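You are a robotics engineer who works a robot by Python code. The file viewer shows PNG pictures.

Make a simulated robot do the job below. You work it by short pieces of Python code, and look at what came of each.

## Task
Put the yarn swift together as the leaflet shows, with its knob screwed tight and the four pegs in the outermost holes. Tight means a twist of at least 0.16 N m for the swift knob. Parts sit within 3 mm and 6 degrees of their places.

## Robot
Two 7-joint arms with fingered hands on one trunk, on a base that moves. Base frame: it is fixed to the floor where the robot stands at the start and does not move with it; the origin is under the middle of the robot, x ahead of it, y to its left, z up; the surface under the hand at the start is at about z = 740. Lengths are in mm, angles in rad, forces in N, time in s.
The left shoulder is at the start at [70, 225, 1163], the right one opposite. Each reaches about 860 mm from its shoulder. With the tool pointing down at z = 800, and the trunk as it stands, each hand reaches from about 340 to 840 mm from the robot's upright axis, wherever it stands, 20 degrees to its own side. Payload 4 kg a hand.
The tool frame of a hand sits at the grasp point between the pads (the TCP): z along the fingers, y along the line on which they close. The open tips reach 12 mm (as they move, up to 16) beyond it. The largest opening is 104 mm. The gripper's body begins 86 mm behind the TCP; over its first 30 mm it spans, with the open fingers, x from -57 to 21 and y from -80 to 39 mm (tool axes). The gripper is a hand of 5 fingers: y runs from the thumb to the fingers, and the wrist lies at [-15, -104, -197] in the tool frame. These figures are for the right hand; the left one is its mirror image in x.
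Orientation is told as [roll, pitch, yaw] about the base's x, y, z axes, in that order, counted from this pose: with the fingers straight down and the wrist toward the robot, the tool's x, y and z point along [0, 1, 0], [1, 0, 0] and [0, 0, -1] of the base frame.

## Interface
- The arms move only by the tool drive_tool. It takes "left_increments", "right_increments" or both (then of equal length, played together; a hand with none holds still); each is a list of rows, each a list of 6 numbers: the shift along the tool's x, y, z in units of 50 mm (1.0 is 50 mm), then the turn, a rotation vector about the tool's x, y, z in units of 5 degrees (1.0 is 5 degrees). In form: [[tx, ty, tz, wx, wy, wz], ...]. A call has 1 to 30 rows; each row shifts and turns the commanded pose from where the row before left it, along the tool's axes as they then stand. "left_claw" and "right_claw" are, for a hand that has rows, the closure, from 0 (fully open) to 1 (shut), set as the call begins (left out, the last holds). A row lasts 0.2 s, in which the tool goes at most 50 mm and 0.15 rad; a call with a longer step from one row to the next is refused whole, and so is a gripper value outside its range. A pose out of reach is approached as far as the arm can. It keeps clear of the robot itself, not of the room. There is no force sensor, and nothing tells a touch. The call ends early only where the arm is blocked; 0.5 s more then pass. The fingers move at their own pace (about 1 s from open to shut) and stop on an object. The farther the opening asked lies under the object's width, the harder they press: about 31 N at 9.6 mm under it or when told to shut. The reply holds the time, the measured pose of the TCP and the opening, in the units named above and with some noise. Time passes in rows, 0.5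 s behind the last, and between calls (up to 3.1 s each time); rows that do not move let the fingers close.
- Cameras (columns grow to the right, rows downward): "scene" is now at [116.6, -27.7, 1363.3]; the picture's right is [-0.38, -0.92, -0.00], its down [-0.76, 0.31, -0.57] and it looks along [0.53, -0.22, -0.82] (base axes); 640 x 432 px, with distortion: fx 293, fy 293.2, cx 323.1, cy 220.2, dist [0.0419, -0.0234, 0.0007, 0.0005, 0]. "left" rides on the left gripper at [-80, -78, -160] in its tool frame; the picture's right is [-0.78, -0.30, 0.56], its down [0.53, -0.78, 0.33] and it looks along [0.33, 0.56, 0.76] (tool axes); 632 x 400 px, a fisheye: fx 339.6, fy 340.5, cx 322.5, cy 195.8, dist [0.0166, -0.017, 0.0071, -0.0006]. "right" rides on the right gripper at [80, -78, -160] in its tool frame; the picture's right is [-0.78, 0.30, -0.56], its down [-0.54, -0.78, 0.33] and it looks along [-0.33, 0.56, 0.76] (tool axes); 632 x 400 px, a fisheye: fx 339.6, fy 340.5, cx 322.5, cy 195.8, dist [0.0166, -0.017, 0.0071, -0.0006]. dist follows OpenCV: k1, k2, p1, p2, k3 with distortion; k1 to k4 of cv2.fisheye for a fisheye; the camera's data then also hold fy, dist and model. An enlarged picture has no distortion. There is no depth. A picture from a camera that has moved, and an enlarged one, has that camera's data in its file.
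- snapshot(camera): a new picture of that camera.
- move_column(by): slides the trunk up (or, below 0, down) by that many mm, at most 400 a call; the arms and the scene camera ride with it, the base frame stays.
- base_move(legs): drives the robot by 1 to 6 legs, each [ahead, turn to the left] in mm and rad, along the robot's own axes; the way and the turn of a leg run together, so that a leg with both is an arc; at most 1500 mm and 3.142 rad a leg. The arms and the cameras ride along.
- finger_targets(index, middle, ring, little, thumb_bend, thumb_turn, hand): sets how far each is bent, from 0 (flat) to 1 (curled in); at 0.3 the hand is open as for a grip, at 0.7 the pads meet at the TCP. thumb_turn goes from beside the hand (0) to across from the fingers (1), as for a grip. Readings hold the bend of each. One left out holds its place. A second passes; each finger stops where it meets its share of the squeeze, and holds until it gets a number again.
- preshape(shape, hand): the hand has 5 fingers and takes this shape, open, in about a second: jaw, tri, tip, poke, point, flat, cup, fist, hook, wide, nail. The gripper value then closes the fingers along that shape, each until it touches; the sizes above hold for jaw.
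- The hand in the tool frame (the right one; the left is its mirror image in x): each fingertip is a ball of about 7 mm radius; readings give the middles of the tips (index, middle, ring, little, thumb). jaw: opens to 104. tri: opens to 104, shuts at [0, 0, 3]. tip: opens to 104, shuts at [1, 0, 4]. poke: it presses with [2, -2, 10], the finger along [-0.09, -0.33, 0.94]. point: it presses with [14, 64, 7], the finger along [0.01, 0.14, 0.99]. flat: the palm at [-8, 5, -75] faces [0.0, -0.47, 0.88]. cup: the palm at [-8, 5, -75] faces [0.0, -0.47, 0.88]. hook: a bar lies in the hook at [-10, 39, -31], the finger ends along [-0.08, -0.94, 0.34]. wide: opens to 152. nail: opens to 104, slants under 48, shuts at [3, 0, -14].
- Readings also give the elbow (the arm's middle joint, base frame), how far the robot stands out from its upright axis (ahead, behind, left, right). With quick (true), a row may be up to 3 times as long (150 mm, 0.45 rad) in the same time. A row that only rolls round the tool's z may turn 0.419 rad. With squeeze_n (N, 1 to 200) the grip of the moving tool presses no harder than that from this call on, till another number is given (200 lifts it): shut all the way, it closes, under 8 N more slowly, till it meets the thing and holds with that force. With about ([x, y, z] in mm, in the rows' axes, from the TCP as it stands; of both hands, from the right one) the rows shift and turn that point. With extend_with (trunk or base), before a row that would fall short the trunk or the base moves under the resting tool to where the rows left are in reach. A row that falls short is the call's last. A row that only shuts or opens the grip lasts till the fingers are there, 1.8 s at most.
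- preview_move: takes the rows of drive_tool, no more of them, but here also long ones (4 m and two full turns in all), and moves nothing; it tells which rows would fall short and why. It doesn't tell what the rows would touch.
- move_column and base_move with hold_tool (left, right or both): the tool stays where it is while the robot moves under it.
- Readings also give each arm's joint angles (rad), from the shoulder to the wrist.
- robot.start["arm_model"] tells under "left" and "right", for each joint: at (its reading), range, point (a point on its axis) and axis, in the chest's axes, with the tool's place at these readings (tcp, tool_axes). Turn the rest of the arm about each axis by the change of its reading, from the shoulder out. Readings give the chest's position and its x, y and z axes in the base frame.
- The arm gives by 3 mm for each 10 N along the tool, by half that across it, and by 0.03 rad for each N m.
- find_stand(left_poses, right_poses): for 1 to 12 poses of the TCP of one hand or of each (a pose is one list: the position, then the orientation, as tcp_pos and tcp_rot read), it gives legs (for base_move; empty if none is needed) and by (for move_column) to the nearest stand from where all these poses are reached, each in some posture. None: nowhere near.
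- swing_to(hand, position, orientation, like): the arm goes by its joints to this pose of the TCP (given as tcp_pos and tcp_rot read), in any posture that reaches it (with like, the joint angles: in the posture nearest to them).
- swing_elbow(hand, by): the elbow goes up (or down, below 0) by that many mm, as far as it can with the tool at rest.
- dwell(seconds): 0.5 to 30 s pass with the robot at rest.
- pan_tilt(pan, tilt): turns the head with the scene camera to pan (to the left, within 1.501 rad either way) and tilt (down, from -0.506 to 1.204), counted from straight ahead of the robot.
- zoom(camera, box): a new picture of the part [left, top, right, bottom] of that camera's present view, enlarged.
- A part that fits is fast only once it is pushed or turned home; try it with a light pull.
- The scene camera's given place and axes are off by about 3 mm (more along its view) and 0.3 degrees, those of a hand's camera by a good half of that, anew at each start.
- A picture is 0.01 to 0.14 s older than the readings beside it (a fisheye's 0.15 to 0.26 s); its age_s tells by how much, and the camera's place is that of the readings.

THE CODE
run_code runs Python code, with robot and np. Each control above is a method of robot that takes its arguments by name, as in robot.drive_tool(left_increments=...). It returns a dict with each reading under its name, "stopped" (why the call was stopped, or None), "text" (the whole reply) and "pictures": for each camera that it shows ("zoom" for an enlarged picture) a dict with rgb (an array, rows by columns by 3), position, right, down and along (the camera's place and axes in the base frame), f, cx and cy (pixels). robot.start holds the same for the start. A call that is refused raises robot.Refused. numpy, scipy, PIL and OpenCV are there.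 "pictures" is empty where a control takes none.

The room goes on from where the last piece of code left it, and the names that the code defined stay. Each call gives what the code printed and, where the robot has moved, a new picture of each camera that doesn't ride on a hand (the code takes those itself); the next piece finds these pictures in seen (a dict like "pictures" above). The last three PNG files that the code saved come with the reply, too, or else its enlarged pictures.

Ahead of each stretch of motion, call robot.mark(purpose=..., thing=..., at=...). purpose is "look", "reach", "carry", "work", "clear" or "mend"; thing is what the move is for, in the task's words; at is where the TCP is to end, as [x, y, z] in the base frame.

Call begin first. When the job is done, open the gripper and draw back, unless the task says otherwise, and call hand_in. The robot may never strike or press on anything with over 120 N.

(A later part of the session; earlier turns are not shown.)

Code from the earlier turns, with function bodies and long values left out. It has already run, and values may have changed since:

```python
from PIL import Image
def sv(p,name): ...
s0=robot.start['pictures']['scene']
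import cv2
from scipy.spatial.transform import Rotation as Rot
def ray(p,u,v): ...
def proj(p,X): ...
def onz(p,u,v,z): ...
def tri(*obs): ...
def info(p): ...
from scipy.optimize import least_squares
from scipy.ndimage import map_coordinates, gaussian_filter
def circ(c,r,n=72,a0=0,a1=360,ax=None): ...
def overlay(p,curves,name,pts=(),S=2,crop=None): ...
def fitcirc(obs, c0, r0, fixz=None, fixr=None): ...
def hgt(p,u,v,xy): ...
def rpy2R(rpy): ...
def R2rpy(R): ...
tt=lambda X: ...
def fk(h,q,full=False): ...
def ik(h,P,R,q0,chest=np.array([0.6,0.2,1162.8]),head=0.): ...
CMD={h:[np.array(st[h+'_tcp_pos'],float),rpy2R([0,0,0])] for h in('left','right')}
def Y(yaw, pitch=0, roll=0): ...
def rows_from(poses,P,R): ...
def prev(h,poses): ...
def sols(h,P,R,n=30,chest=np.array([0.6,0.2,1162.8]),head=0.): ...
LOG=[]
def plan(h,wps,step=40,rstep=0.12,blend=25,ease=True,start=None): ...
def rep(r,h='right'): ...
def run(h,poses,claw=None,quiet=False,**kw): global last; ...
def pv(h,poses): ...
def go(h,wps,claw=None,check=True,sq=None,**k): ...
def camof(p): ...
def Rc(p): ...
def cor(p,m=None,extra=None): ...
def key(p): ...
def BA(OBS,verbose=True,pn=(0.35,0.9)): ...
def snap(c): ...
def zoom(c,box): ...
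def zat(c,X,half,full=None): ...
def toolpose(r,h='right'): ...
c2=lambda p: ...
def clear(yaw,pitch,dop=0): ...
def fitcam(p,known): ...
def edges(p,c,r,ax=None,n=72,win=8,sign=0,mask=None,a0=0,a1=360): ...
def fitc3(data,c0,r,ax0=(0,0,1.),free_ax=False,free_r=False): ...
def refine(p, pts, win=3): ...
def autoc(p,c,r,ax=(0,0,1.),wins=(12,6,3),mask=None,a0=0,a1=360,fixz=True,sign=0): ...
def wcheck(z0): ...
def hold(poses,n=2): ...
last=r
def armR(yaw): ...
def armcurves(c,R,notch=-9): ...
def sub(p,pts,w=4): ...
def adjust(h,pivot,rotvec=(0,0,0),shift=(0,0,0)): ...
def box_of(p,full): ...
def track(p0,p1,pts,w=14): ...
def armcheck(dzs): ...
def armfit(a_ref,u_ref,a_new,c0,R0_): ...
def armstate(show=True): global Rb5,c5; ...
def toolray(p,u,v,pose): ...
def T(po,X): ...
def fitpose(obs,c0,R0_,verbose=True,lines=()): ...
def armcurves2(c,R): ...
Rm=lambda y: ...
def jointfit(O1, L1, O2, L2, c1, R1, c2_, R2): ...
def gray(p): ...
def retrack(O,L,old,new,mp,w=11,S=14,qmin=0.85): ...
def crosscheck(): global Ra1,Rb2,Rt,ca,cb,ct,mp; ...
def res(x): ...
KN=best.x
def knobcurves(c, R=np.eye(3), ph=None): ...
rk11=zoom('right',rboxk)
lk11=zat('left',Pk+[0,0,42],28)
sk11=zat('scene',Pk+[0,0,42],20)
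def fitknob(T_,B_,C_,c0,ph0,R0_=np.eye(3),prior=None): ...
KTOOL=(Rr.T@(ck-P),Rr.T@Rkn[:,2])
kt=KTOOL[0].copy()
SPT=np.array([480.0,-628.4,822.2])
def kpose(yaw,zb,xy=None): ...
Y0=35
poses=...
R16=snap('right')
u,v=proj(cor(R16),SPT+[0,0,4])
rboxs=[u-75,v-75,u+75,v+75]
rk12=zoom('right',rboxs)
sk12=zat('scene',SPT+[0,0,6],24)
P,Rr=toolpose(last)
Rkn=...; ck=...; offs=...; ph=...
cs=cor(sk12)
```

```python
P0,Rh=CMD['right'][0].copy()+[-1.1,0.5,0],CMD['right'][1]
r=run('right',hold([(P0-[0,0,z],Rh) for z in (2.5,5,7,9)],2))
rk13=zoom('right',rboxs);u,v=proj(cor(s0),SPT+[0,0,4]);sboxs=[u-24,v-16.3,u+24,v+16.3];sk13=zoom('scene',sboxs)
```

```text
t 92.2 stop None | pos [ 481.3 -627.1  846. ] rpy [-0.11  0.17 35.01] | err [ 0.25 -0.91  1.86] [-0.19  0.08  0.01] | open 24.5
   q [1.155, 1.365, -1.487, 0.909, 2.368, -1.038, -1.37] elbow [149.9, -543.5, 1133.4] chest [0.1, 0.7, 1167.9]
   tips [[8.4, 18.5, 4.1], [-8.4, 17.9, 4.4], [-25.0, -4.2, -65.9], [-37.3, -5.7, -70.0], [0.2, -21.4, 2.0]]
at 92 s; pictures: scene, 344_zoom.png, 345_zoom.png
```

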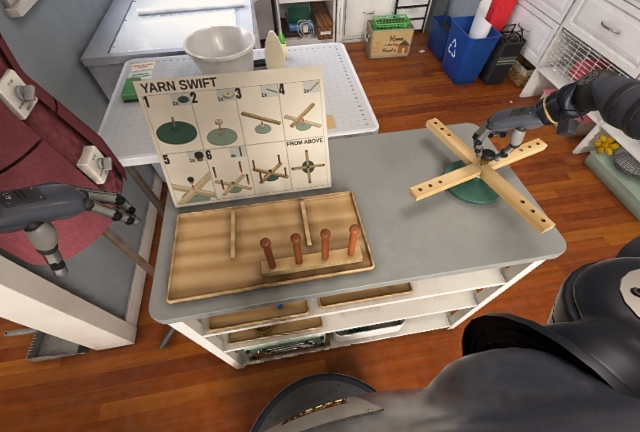

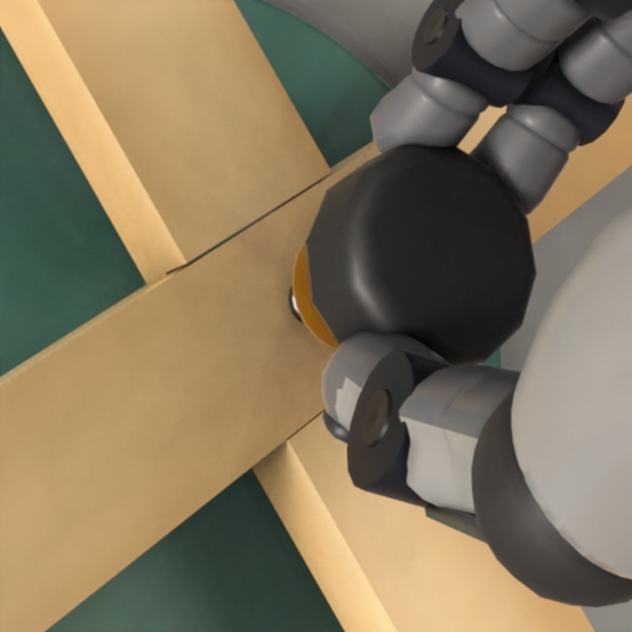

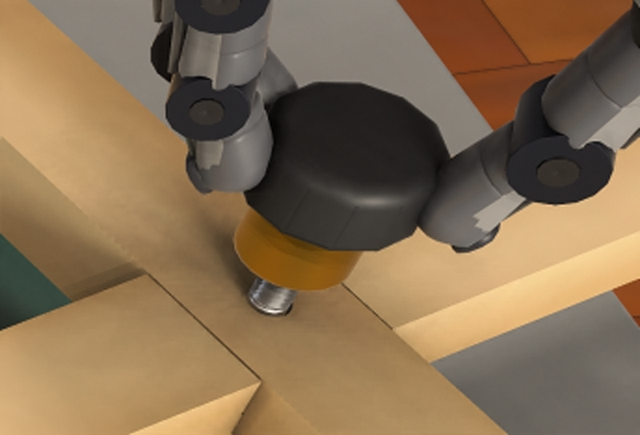

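```python
P0=CMD['right'][0].copy()+[0,0.4,0]
r=run('right',hold([(P0-[0,0,z],Rh) for z in (1.5,3)],2))
rk14=zoom('right',rboxs);sk14=zoom('scene',sboxs)
```

```text
t 93.1 stop None | pos [ 482.7 -627.2  840.9] rpy [-0.11  0.17 35.01] | err [ 1.65 -1.41 -0.24] [-0.19  0.08  0.01] | open 24.7
   q [1.147, 1.36, -1.487, 0.908, 2.375, -1.033, -1.375] elbow [150.0, -544.1, 1130.4] chest [0.0, 0.7, 1167.9]
   tips [[8.4, 18.5, 4.1], [-8.4, 17.9, 4.4], [-25.0, -4.2, -65.9], [-37.3, -5.7, -70.0], [0.2, -21.4, 2.0]]
at 93 s; pictures: scene, 348_zoom.png, 349_zoom.png
```

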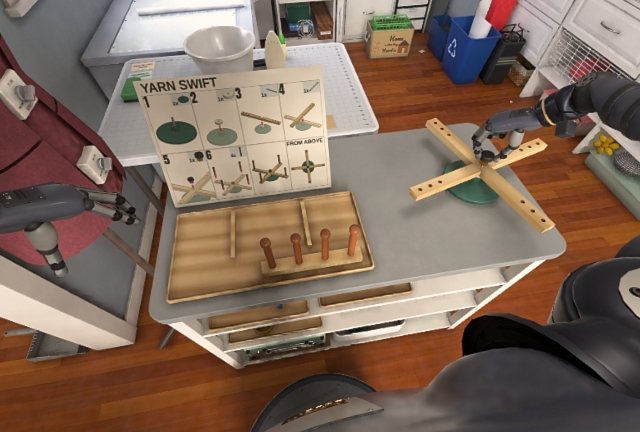

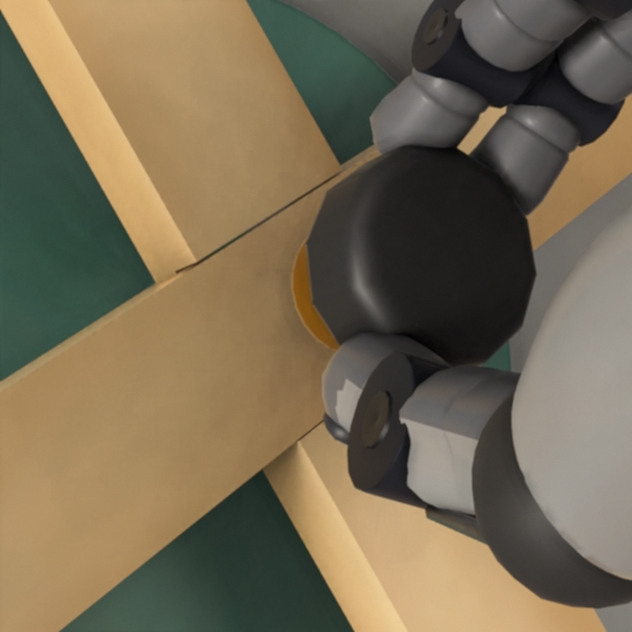

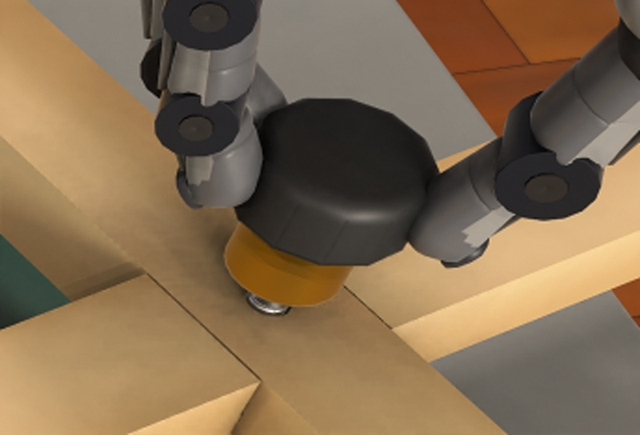

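```python
P0=CMD['right'][0].copy()+[-0.6,0.4,0]
r=run('right',hold([(P0-[0,0,z],Rh) for z in (1.7,3.4)],2))
rk15=zoom('right',rboxs);sk15=zoom('scene',sboxs)
```

```text
t 94.0 stop None | pos [ 481.1 -626.   839.9] rpy [-0.34  0.17 34.89] | err [ 0.65 -0.61  2.16] [-0.38 -0.06 -0.11] | open 25.0
   q [1.14, 1.36, -1.485, 0.908, 2.381, -1.026, -1.381] elbow [153.1, -540.7, 1132.3] chest [-1.3, -0.1, 1167.7]
   tips [[7.8, 16.1, 3.8], [-8.4, 17.7, 3.3], [-25.0, -4.2, -65.9], [-37.3, -5.7, -70.0], [0.2, -22.1, 2.8]]
at 94 s; pictures: scene, 352_zoom.png, 353_zoom.png
```

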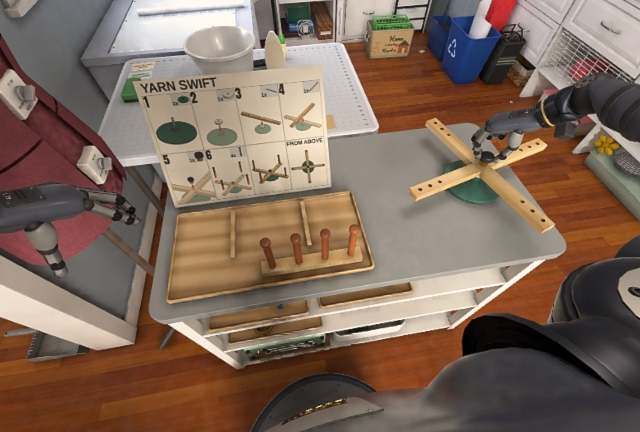

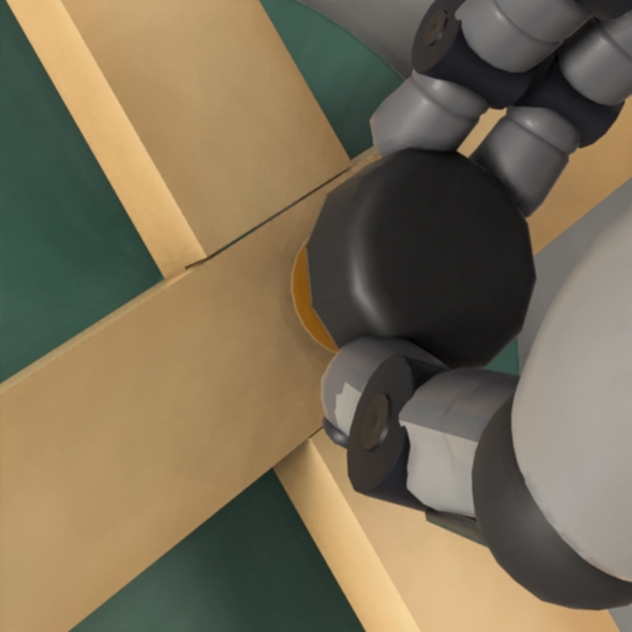

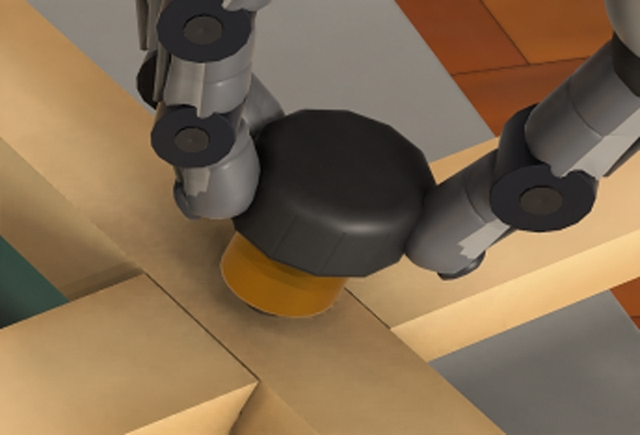

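```python
robot.mark(purpose='work',thing='swift knob',at=[479,-631,838])
def twist(deg,about=None,rate=0.3,claw=None,sq=None,tail=1,quiet=False):
    global last
    a=np.radians(deg);n=int(np.ceil(abs(a)/rate+1));w=np.ones(n);w[0]=w[-1]=0.5;w=w/w.sum()*deg/5
    rows=[[0,0,0,0,0,float(x)] for x in w]+[[0.]*6]*tail;kw={}
    if about is not None: kw['about']=[float(x) for x in about]
    if claw is not None: kw['right_claw']=claw
    if sq is not None: kw['squeeze_n']=sq
    r=robot.drive_tool(right_increments=rows,**kw)
    P,R=CMD['right'];ab=np.zeros(3) if about is None else np.array(about,float);R2=R@Rot.from_rotvec([0,0,a]).as_matrix();CMD['right']=[P+R@ab-R2@ab,R2];last=r;LOG.append(r)
    if not quiet: rep(r)
    if r['stopped']: print('STOPPED',r['text'])
    return r
def kheight(p,guess=814,show=None):
    # height of the collar's lower rim over the arms, from the head camera
    c=cor(p);im=np.asarray(p['rgb']).astype(float);return None
sk_start=sk15
r=run('right',[(CMD['right'][0]+[0,0,-1.2],Rh)])
r=twist(168,about=[-1.3,-2.6,0],rate=0.26,tail=2)
rk16=zoom('right',rboxs);sk16=zoom('scene',sboxs)
```

```text
t 94.4 stop None | pos [ 480.9 -625.8  839.8] rpy [-0.34  0.06 34.89] | err [ 0.45 -0.41  3.26] [-0.31 -0.15 -0.11] | open 25.0
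   q [1.138, 1.361, -1.485, 0.909, 2.381, -1.023, -1.381] elbow [151.3, -544.3, 1131.7] chest [-1.2, 0.0, 1167.7]
   tips [[7.8, 16.1, 3.8], [-8.4, 17.7, 3.3], [-25.0, -4.2, -65.9], [-37.3, -5.7, -70.0], [0.2, -22.1, 2.8]]
t 97.6 stop None | pos [ 480.5 -630.3  840.2] rpy [   0.17    0.06 -133.33] | err [2.26 0.43 3.66] [-0.08 -0.16 -0.33] | open 24.2
   q [1.272, 1.059, -1.515, 0.995, 1.07, -1.74, 2.281] elbow [240.4, -507.2, 1110.5] chest [1.2, 0.2, 1165.6]
   tips [[8.7, 17.0, 3.8], [-8.9, 17.7, 4.5], [-25.0, -4.2, -65.9], [-37.3, -5.7, -70.0], [0.2, -22.1, 2.8]]
at 98 s; pictures: scene, 357_zoom.png, 358_zoom.png
```

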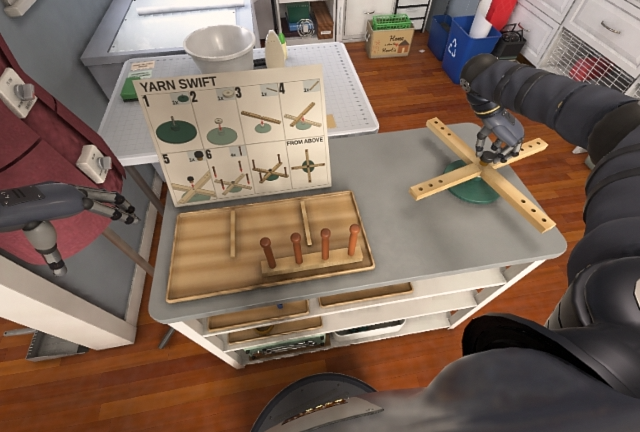

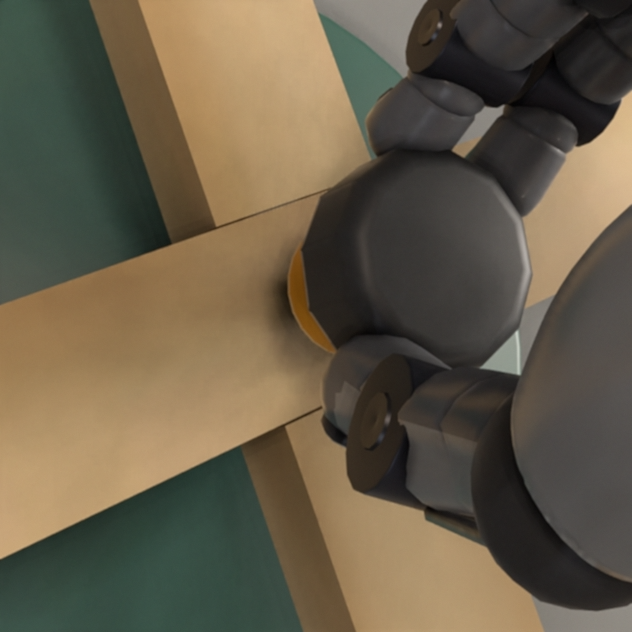

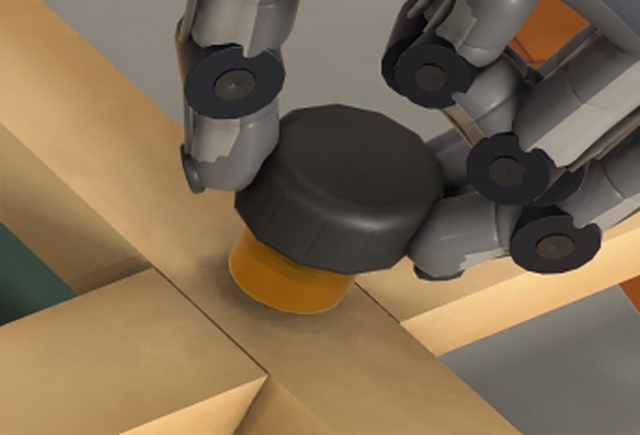

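```python
def yellow(p):
    im=np.asarray(p['rgb']).astype(float);return im
def kheight(p,verbose=True):
    c=cor(p);a=sk15;t=track(a,p,[(258,381),(146,273),(392,328)],w=16)
    Xs=np.array([onz(c,u,v,808.7) for u,v,q in t]);X0=np.array([onz(cor(a),u,v,808.7) for u,v in[(258,381),(146,273),(392,328)]]);ok=t[:,2]>0.8
    cen=(X0[1]+X0[2])/2+(Xs-X0)[ok].mean(0)
    best=None
    def fit(z):
        E=edges(c,np.r_[cen[:2],z],10.65,n=30,win=6,a0=75,a1=185);Q=np.array([onz(c,u,v,z) for u,v,_ in E]);return np.median(np.linalg.norm(Q[:,:2]-cen[:2],axis=1)-10.65),np.mean(E[:,2]),E
    zs=np.arange(808,817,0.5);sc=[(fit(z)[1]-3*abs(fit(z)[0]),z) for z in zs];z=max(sc)[1]
    for i in range(4): z-=fit(z)[0]*0.75
    if verbose: overlay(c,[circ(np.r_[cen[:2],z],10.65),circ(cen,4.3)],'o1.png')
    return z-808.7,t[:,2]
for p in (sk14,sk15,sk16): print(kheight(p))
```

```text
(np.float64(7.2999999999999545), array([0.97, 0.97, 0.98]))
(np.float64(5.880064366940019), array([1., 1., 1.]))
(np.float64(5.2735342245266565), array([0.97, 0.86, 0.97]))
at 98 s; pictures: o1.png
```

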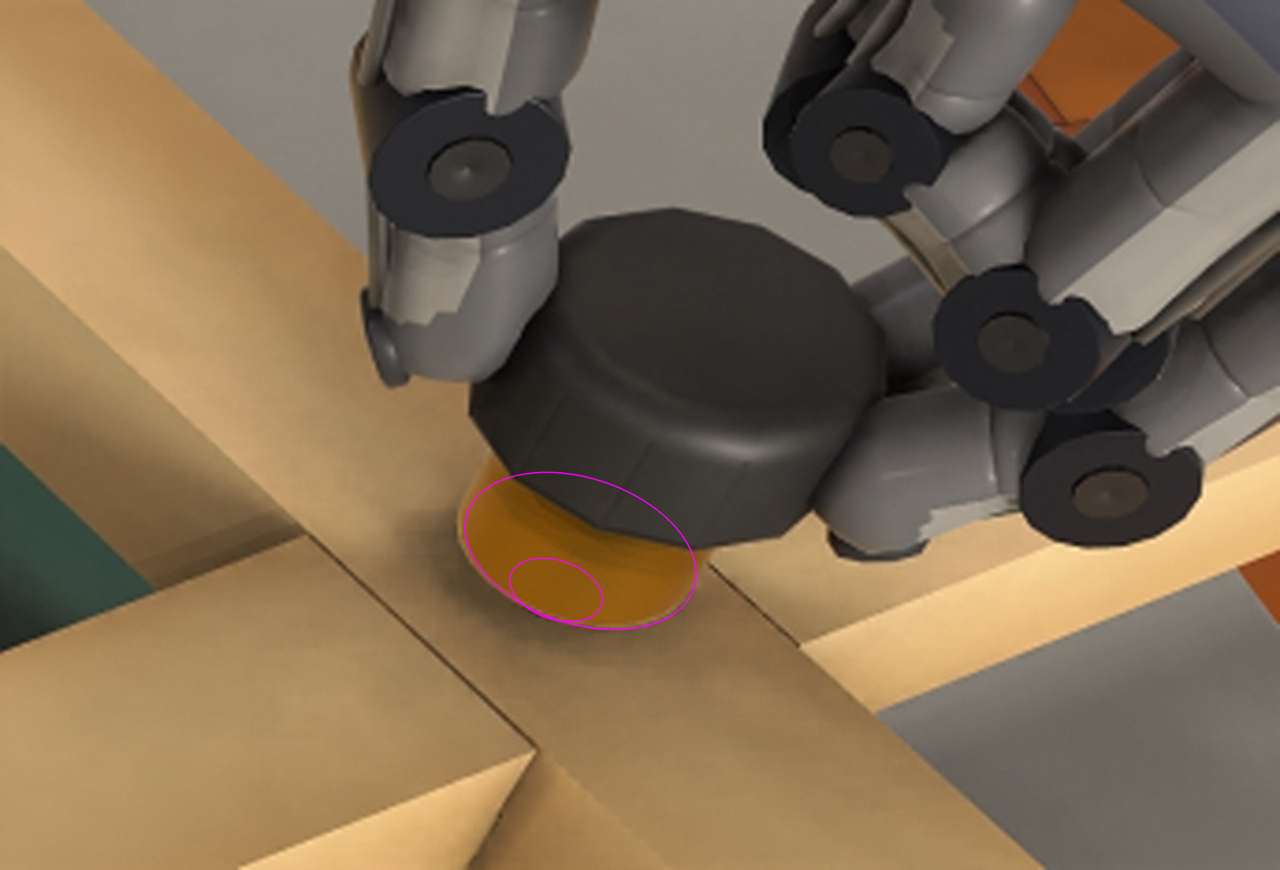

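```python
AX=CMD['right'][0]+CMD['right'][1]@np.array([-1.3,-2.6,0]);print(AX)
def yawnow(): return np.degrees(R2rpy(CMD['right'][1])[2])
def rollrows(deg,rate):
    n=int(np.ceil(abs(np.radians(deg))/rate+1));w=np.ones(n);w[0]=w[-1]=0.5;return [[0,0,0,0,0,float(x)] for x in w/w.sum()*deg/5]
def send(rows,claw=None,sq=None,quiet=False):
    global last
    kw={}
    if claw is not None: kw['right_claw']=claw
    if sq is not None: kw['squeeze_n']=sq
    r=robot.drive_tool(right_increments=rows,**kw);P,R=CMD['right']
    for q in rows: P=P+R@np.array(q[:3])*50;R=R@Rot.from_rotvec(np.radians(np.array(q[3:])*5)).as_matrix()
    CMD['right']=[P,R];last=r;LOG.append(r)
    if not quiet: print('t',r['t'],r['stopped'],'err',np.array(r['right_tcp_pos'])-P,'yaw',round(np.degrees(r['right_tcp_rot'][2]),1),'cmd',round(yawnow(),1),'open',r['right_opening'],'q',r['right_joint angles'])
    if r['stopped']: print(r['text']);raise RuntimeError
    return r
Z6=[0.]*6
def windback(h,to=42):
    P,R=CMD['right'];tgt=np.r_[AX[:2],808.7+h+24.0]
    rows=[Z6]+rows_from([(tgt,R)],P,R)+rollrows(yawnow()-to,0.41)
    return send(rows,claw=0.52)
def stroke(deg,sq=14,rate=0.33):
    return send([Z6]+rollrows(deg,rate)+[Z6],claw=1,sq=sq)
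def kcheck():
    a=zoom('right',rboxs);b=zoom('scene',sboxs);h=kheight(b);print('height',h);sv(a,'o2.png');return h[0],a,b
windback(5.3);a0=zoom('right',rboxs);sv(a0,'o3.png');stroke(180);h,a,b=kcheck()
```

```text
[ 479.07 -627.95  836.54]
t 101.6 None err [-0.37  1.75  2.1 ] yaw 42.0 cmd 42.0 open 49.9 q [1.103, 1.3, -1.405, 0.785, 2.372, -1.166, -1.517]
t 105.6 None err [-0.47 -0.65  1.6 ] yaw -138.5 cmd -138.0 open 23.0 q [1.243, 1.021, -1.449, 0.923, 1.056, -1.787, 2.318]
height (np.float64(4.584417503726513), array([0.98, 0.88, 0.98]))
at 106 s; pictures: scene, o3.png, o1.png, o2.png
```

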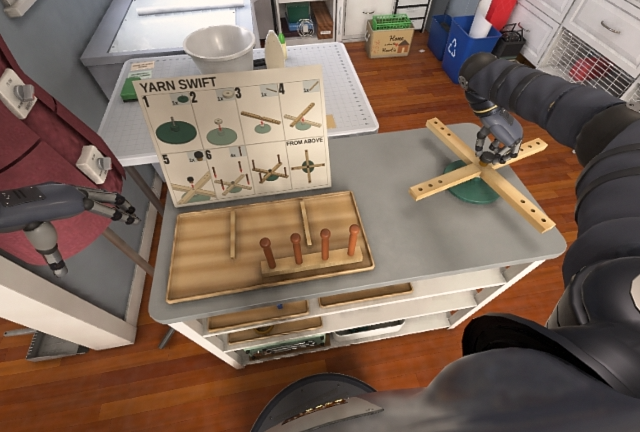

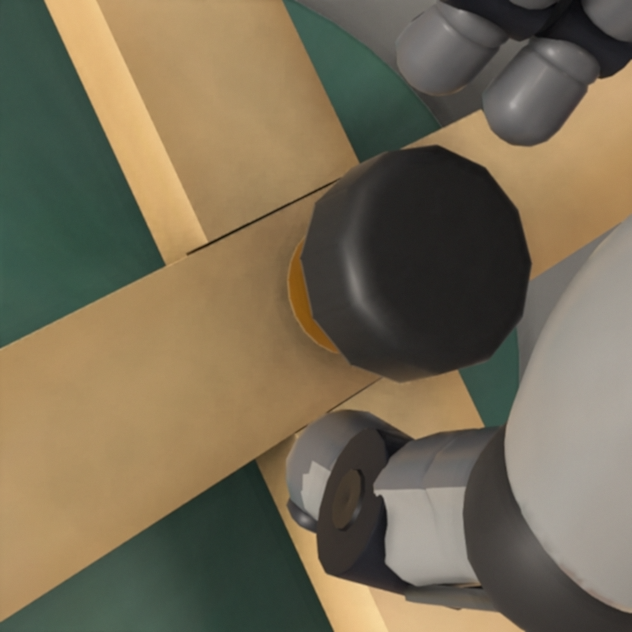

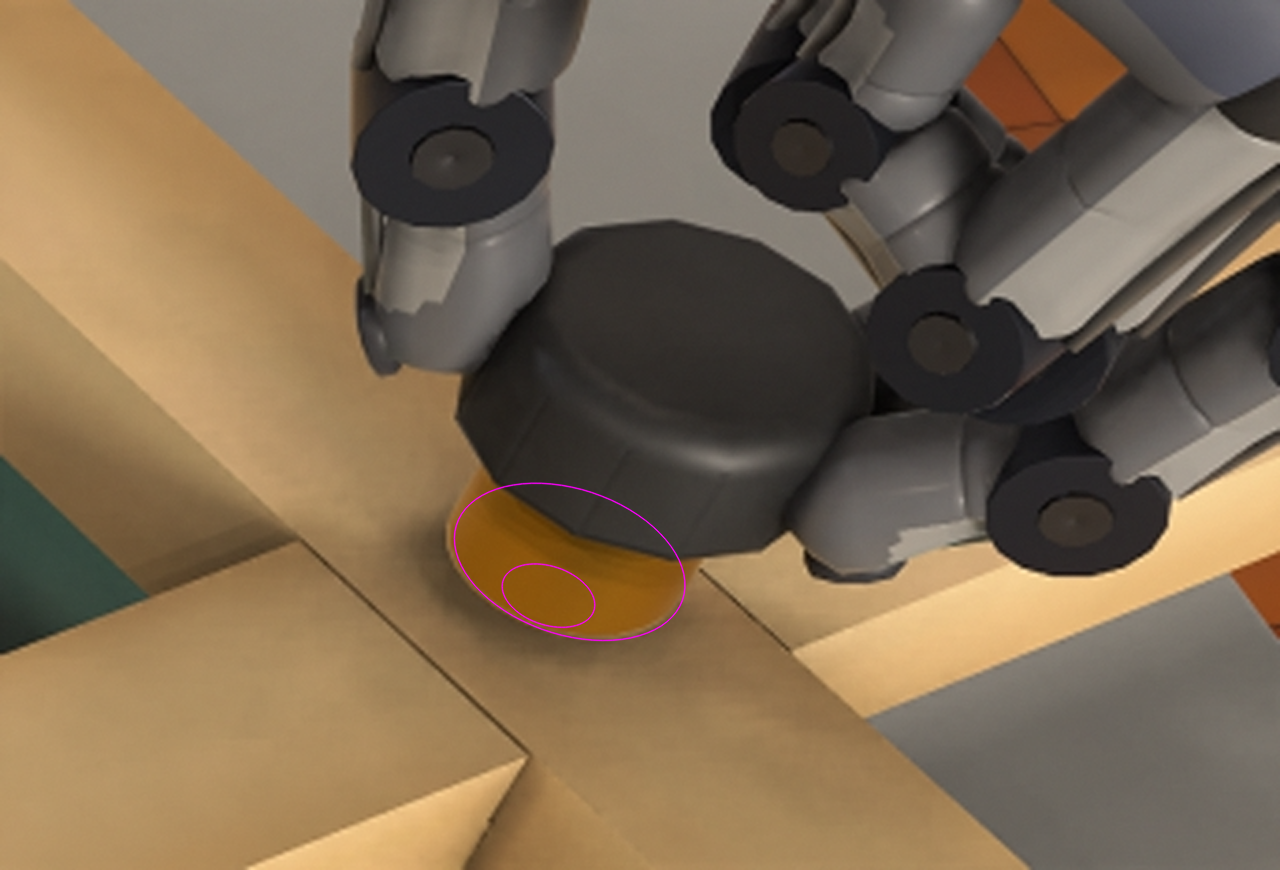

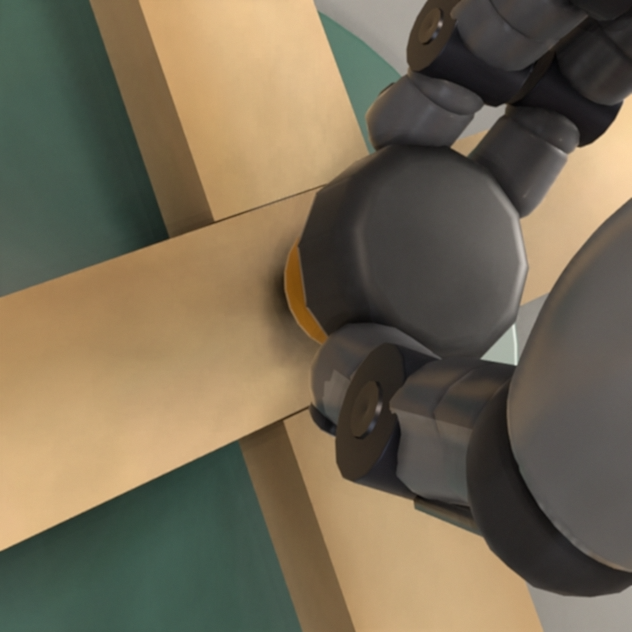

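```python
H=[5.88,5.27,h]
for i in range(4):
    windback(H[-1]-1.5);stroke(180);h,a,b=kcheck();H.append(h)
    if H[-2]-H[-1]<0.4: print('less advance');break
print(np.array(H))
```

```text
t 110.0 None err [0.53 1.35 1.62] yaw 42.3 cmd 42.0 open 48.7 q [1.103, 1.297, -1.408, 0.782, 2.372, -1.168, -1.522]
t 113.7 None err [ 2.03 -0.95  1.32] yaw -138.4 cmd -138.0 open 21.9 q [1.222, 1.021, -1.415, 0.923, 1.04, -1.787, 2.311]
height (np.float64(3.988465855733125), array([0.98, 0.89, 0.96]))
t 117.9 None err [-0.07  0.05  0.51] yaw 41.9 cmd 42.0 open 49.9 q [1.025, 1.29, -1.281, 0.773, 2.318, -1.183, -1.506]
t 122.3 None err [ 1.53 -1.05  1.91] yaw -138.5 cmd -138.0 open 22.7 q [1.18, 1.014, -1.328, 0.918, 0.986, -1.812, 2.297]
height (np.float64(3.405202705738816), array([0.98, 0.86, 0.96]))
t 126.5 None err [0.33 0.25 1.69] yaw 41.9 cmd 42.0 open 49.1 q [1.0, 1.293, -1.241, 0.784, 2.297, -1.182, -1.499]
t 130.7 None err [0.83 0.35 1.49] yaw -138.7 cmd -138.0 open 23.7 q [1.152, 1.007, -1.281, 0.922, 0.955, -1.824, 2.299]
height (np.float64(2.7460102580857892), array([0.96, 0.9 , 0.97]))
t 134.9 None err [0.83 0.55 2.65] yaw 42.2 cmd 42.0 open 49.3 q [1.059, 1.292, -1.33, 0.775, 2.332, -1.182, -1.508]
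t 138.9 None err [0.53 0.25 2.15] yaw -138.5 cmd -138.0 open 23.0 q [1.173, 1.012, -1.321, 0.92, 0.983, -1.81, 2.3]
height (np.float64(2.2985271340966165), array([0.96, 0.86, 0.94]))
[5.88 5.27 4.58 3.99 3.41 2.75 2.3 ]
at 139 s; pictures: scene, o1.png, o2.png
```

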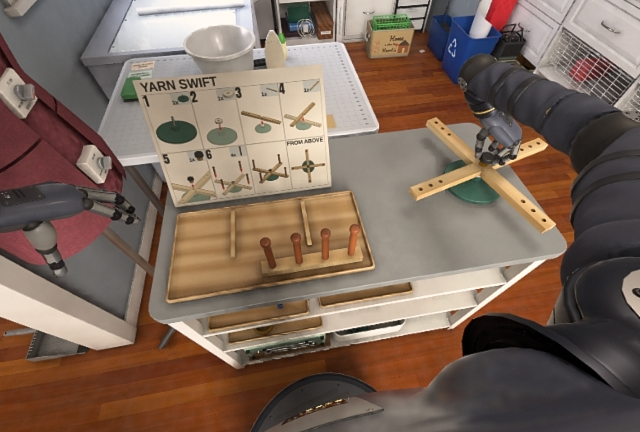

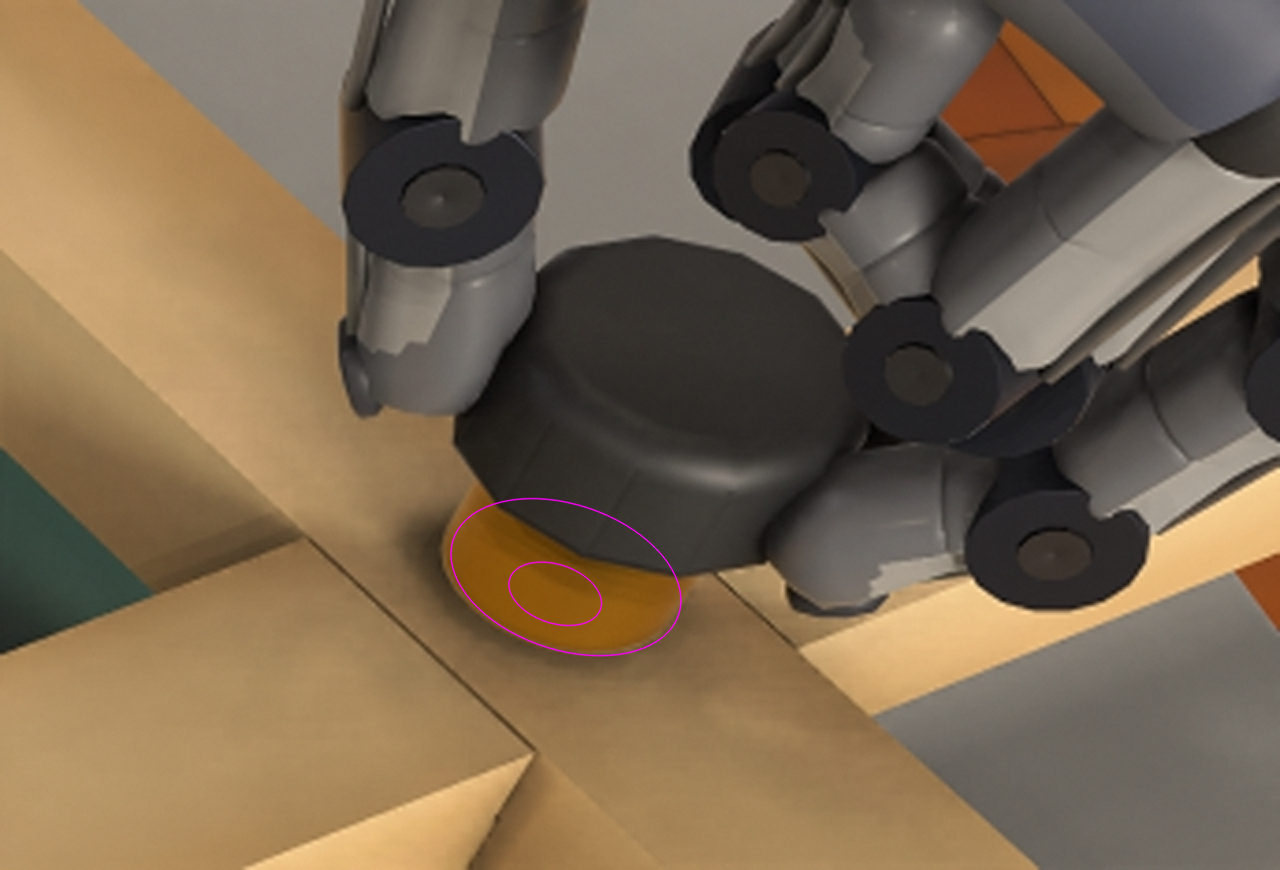

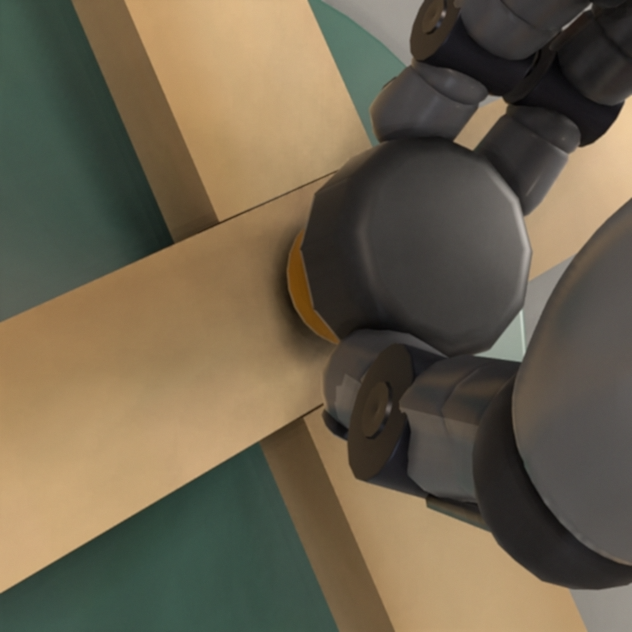

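```python
windback(H[-1]-1.5);a0=zoom('right',rboxs);stroke(180);h,a,b=kcheck();H.append(h);print(np.array(H),last['right_fingertips']);sv(a0,'o3.png')
```

```text
t 142.8 None err [ 1.43 -0.15  0.7 ] yaw 42.0 cmd 42.0 open 49.8 q [0.972, 1.285, -1.197, 0.775, 2.276, -1.19, -1.496]
t 146.8 None err [ 1.33 -0.25  0.9 ] yaw -138.0 cmd -138.0 open 24.0 q [1.154, 1.016, -1.281, 0.932, 0.958, -1.822, 2.292]
height (np.float64(1.80019716088907), array([0.96, 0.87, 0.76]))
[5.88 5.27 4.58 3.99 3.41 2.75 2.3  1.8 ] [[9.3, 17.5, 3.6], [-9.4, 18.5, 4.3], [-25.2, -4.8, -64.9], [-37.4, -5.5, -70.2], [-0.1, -20.7, 2.7]]
at 147 s; pictures: scene, o1.png, o2.png, o3.png
```

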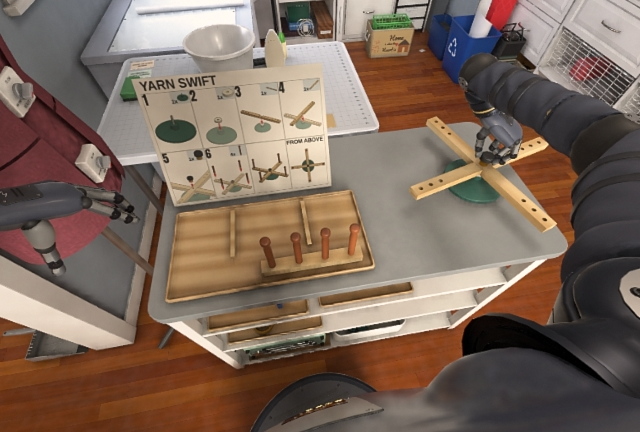

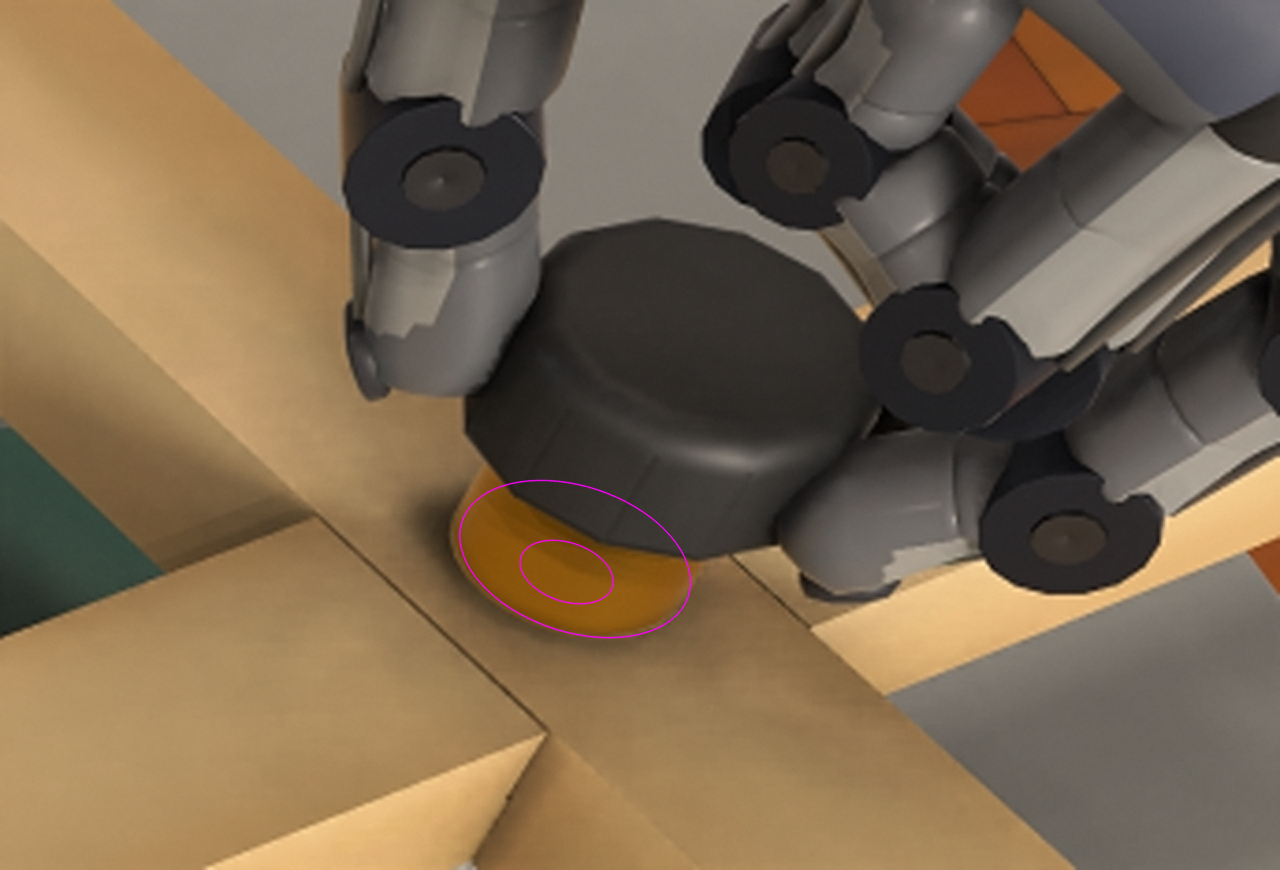

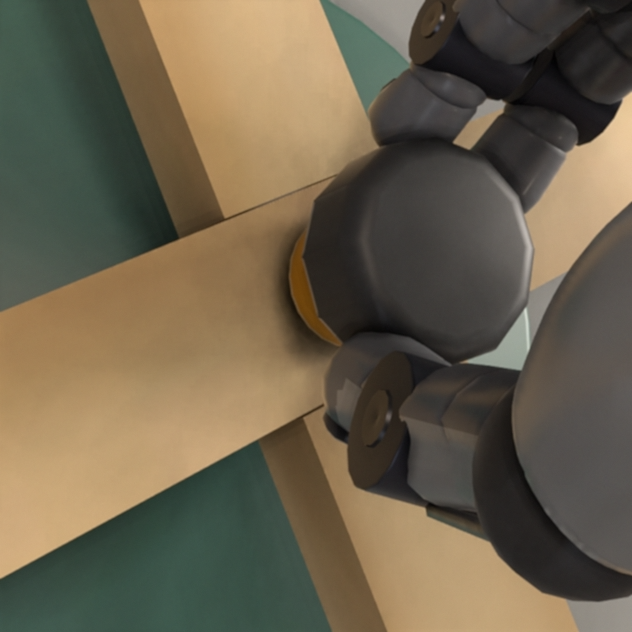

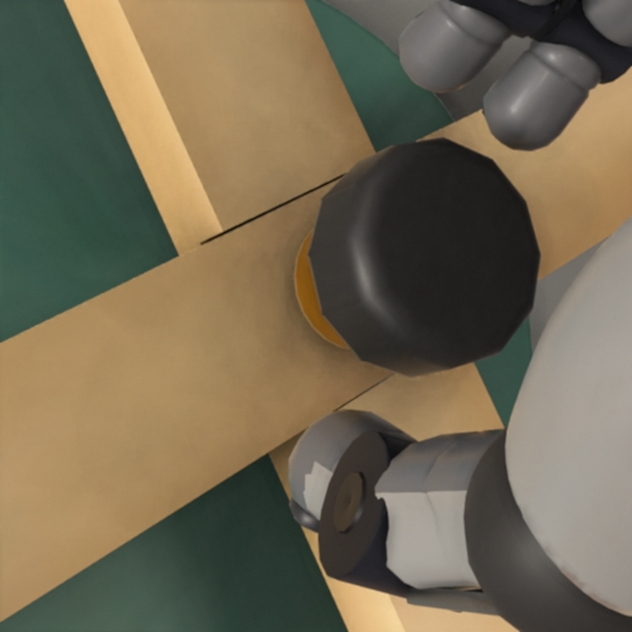

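```python
def kphase(p):
    # knob centre and corner phase in the picture, from its dark outline on the free right and left sides
    P,Rr=toolpose(last);c=cor(p);g=gaussian_filter(gray(p),0.8);best=None
    cen0=np.r_[SPT[:2],808.7+H[-1]]
    pts=[]
    for z,rng_ in((27.2,[(-125,-35)]),(16,[(100,170)])):
        for a0_,a1_ in rng_:
            for t in np.radians(np.arange(a0_,a1_,2.5)):
                d=Rr@np.array([np.cos(t+np.pi*0+np.radians(0)),np.sin(t),0]);pts.append((z,d))
    return None
def fingers(p,ref):
    t=track(ref,p,[(376,415),(433,20)],w=17);return (t[:,:2]-np.array([(376,415),(433,20)])).round(1).tolist(),t[:,2].round(2)
aref2=a
windback(1.6-1.5);imgs=[]
r=send([Z6]+rollrows(90,0.33)+[Z6],claw=1,sq=14);imgs.append(zoom('right',rboxs));print(fingers(imgs[-1],aref2),last['right_fingertips'])
r=send(rollrows(90,0.33)+[Z6]);h,a,b=kcheck();H.append(h);print(fingers(a,aref2),last['right_fingertips'],np.array(H));sv(imgs[0],'o3.png')
```

```text
t 150.9 None err [ 1.63 -0.45  1.5 ] yaw 42.1 cmd 42.0 open 50.9 q [1.005, 1.29, -1.251, 0.777, 2.306, -1.182, -1.506]
t 153.8 None err [ 1.53 -1.05  1.3 ] yaw -48.0 cmd -48.0 open 25.6 q [0.941, 1.497, -1.309, 1.538, 0.883, -0.867, 1.227]
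([[-28.5, -29.5], [5.0, -7.2]], array([0.42, 0.77])) [[8.8, 20.5, 4.0], [-9.2, 19.4, 2.0], [-25.0, -5.0, -64.8], [-35.9, -4.4, -69.7], [-0.1, -19.6, 2.8]]
t 155.6 None err [ 2.43 -0.55  1.5 ] yaw -138.1 cmd -138.0 open 25.5 q [1.112, 1.0, -1.192, 0.918, 0.902, -1.841, 2.267]
height (np.float64(1.2186682688333121), array([0.97, 0.85, 0.94]))
([[6.4, -1.8], [4.8, -5.1]], array([0.94, 0.98])) [[8.7, 18.9, 3.3], [-9.2, 19.4, 2.0], [-24.8, -4.3, -65.6], [-35.9, -4.4, -69.7], [-1.2, -20.8, 3.0]] [5.88 5.27 4.58 3.99 3.41 2.75 2.3  1.8  1.22]
at 156 s; pictures: scene, o1.png, o2.png, o3.png
```

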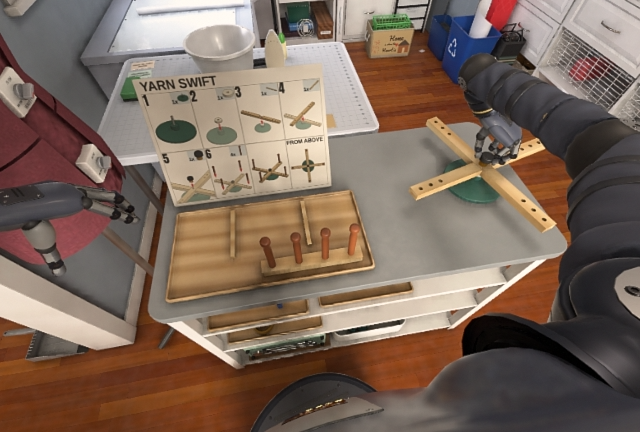

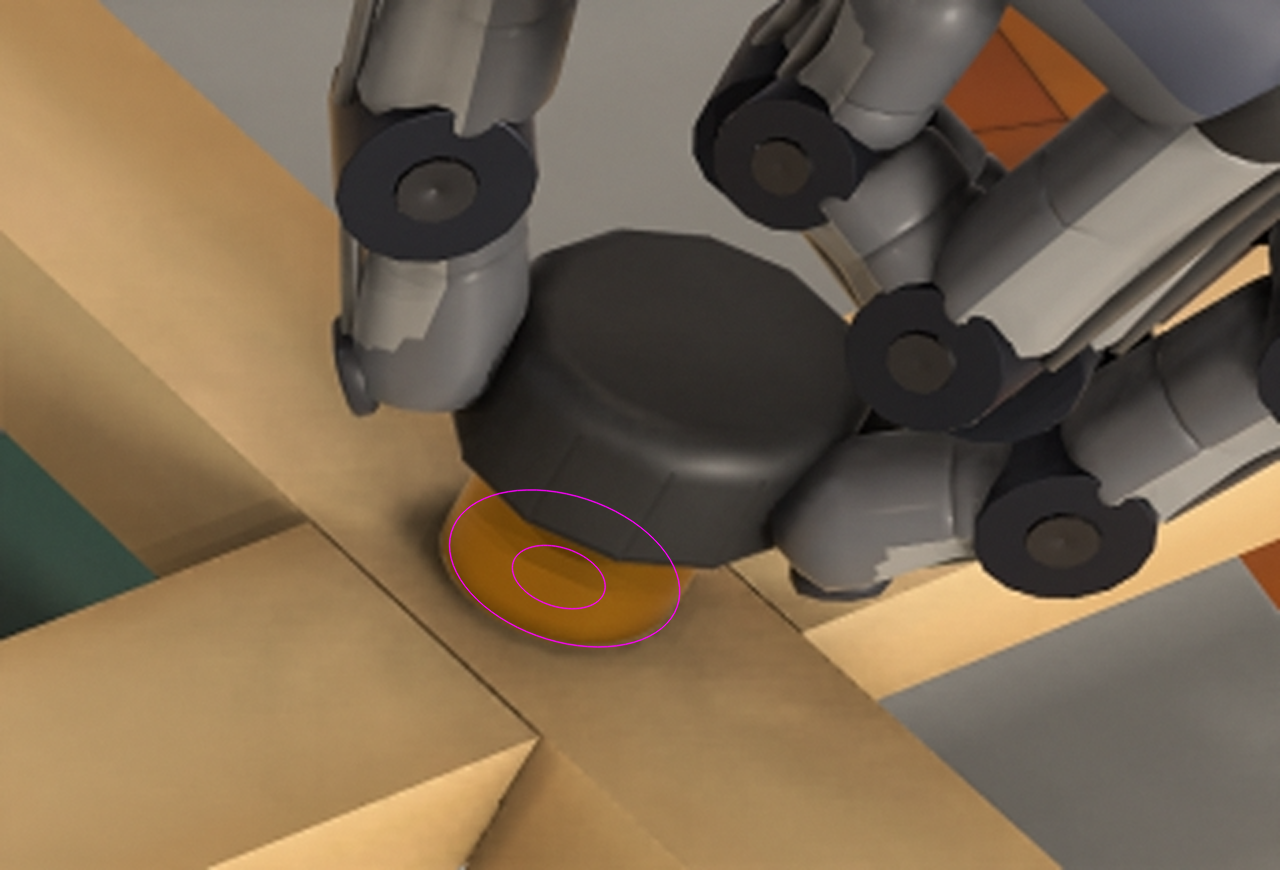

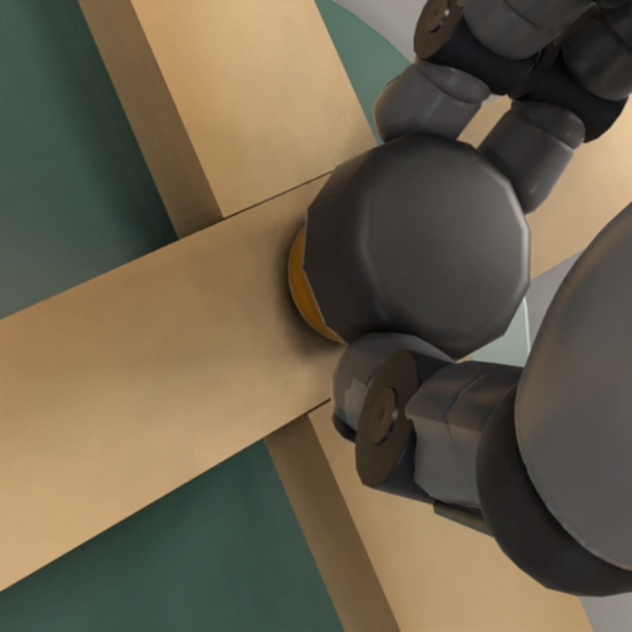

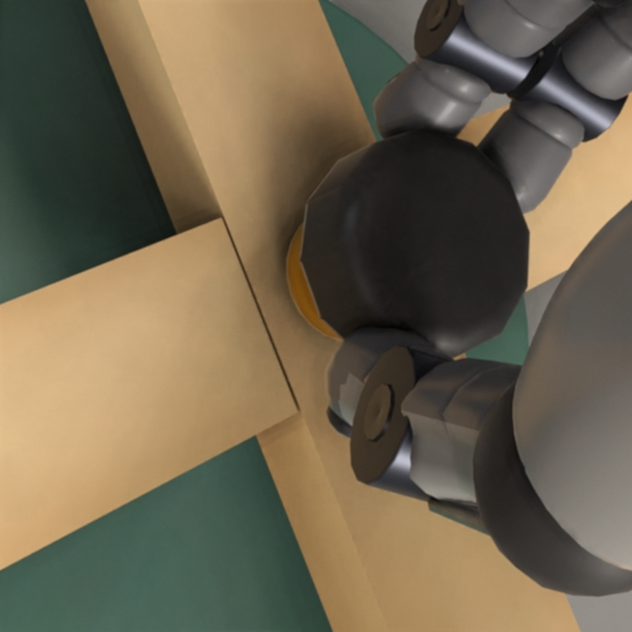

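```python
def kphase(p,show=None,pose=None):
    P,Rr=toolpose(last) if pose is None else pose
    c=cor(p);im=gaussian_filter(np.asarray(p['rgb']).astype(float).mean(2),0.8);Q=[];UV=[]
    cen=np.array([420.,248.])
    for t in np.radians(np.r_[np.arange(-14,66,1.5)]):
        d=np.array([np.cos(t),np.sin(t)]);s=np.arange(96,128,.25);q=cen+np.outer(s,d);v=map_coordinates(im,[q[:,1],q[:,0]],order=1);g=np.gradient(v)
        i=np.argmax(g)
        if g[i]<0.8: continue
        o,dd=ray(c,*q[i]);o=Rr.T@(o-P);dd=Rr.T@dd;Q.append((o+dd*(-3-o[2])/dd[2])[:2]);UV.append(q[i])
    Q=np.array(Q)
    def res(x):
        d=Q-x[:2];an=(np.arctan2(d[:,1],d[:,0])-x[2])%(np.pi/6)-np.pi/12;return np.r_[np.linalg.norm(d,axis=1)*np.cos(an)-16.8*np.cos(np.pi/12),0.05*(x[:2]-[0,0])]
    s=min((least_squares(res,[0,0,ph],loss='cauchy',f_scale=0.08) for ph in np.radians(np.arange(0,30,5))),key=lambda s:s.cost)
    if show:
        I=np.asarray(p['rgb']).astype(np.uint8).copy()
        for q in UV: cv2.circle(I,(int(q[0]),int(q[1])),1,(255,0,255),-1)
        Image.fromarray(I).save(show)
    return round(np.degrees(s.x[2])%30,1),s.x[:2].round(1),round(float(np.median(np.abs(s.fun))),3),len(Q)
print(kphase(a,'o1.png'),kphase(imgs[0],'o2.png',toolpose(LOG[-2])))
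```

```text
(np.float64(26.1), array([-1.3,  2.8]), 0.065, 54) (np.float64(28.2), array([ 0.2, -0.9]), 0.061, 54)
at 156 s; pictures: o1.png, o2.png
```

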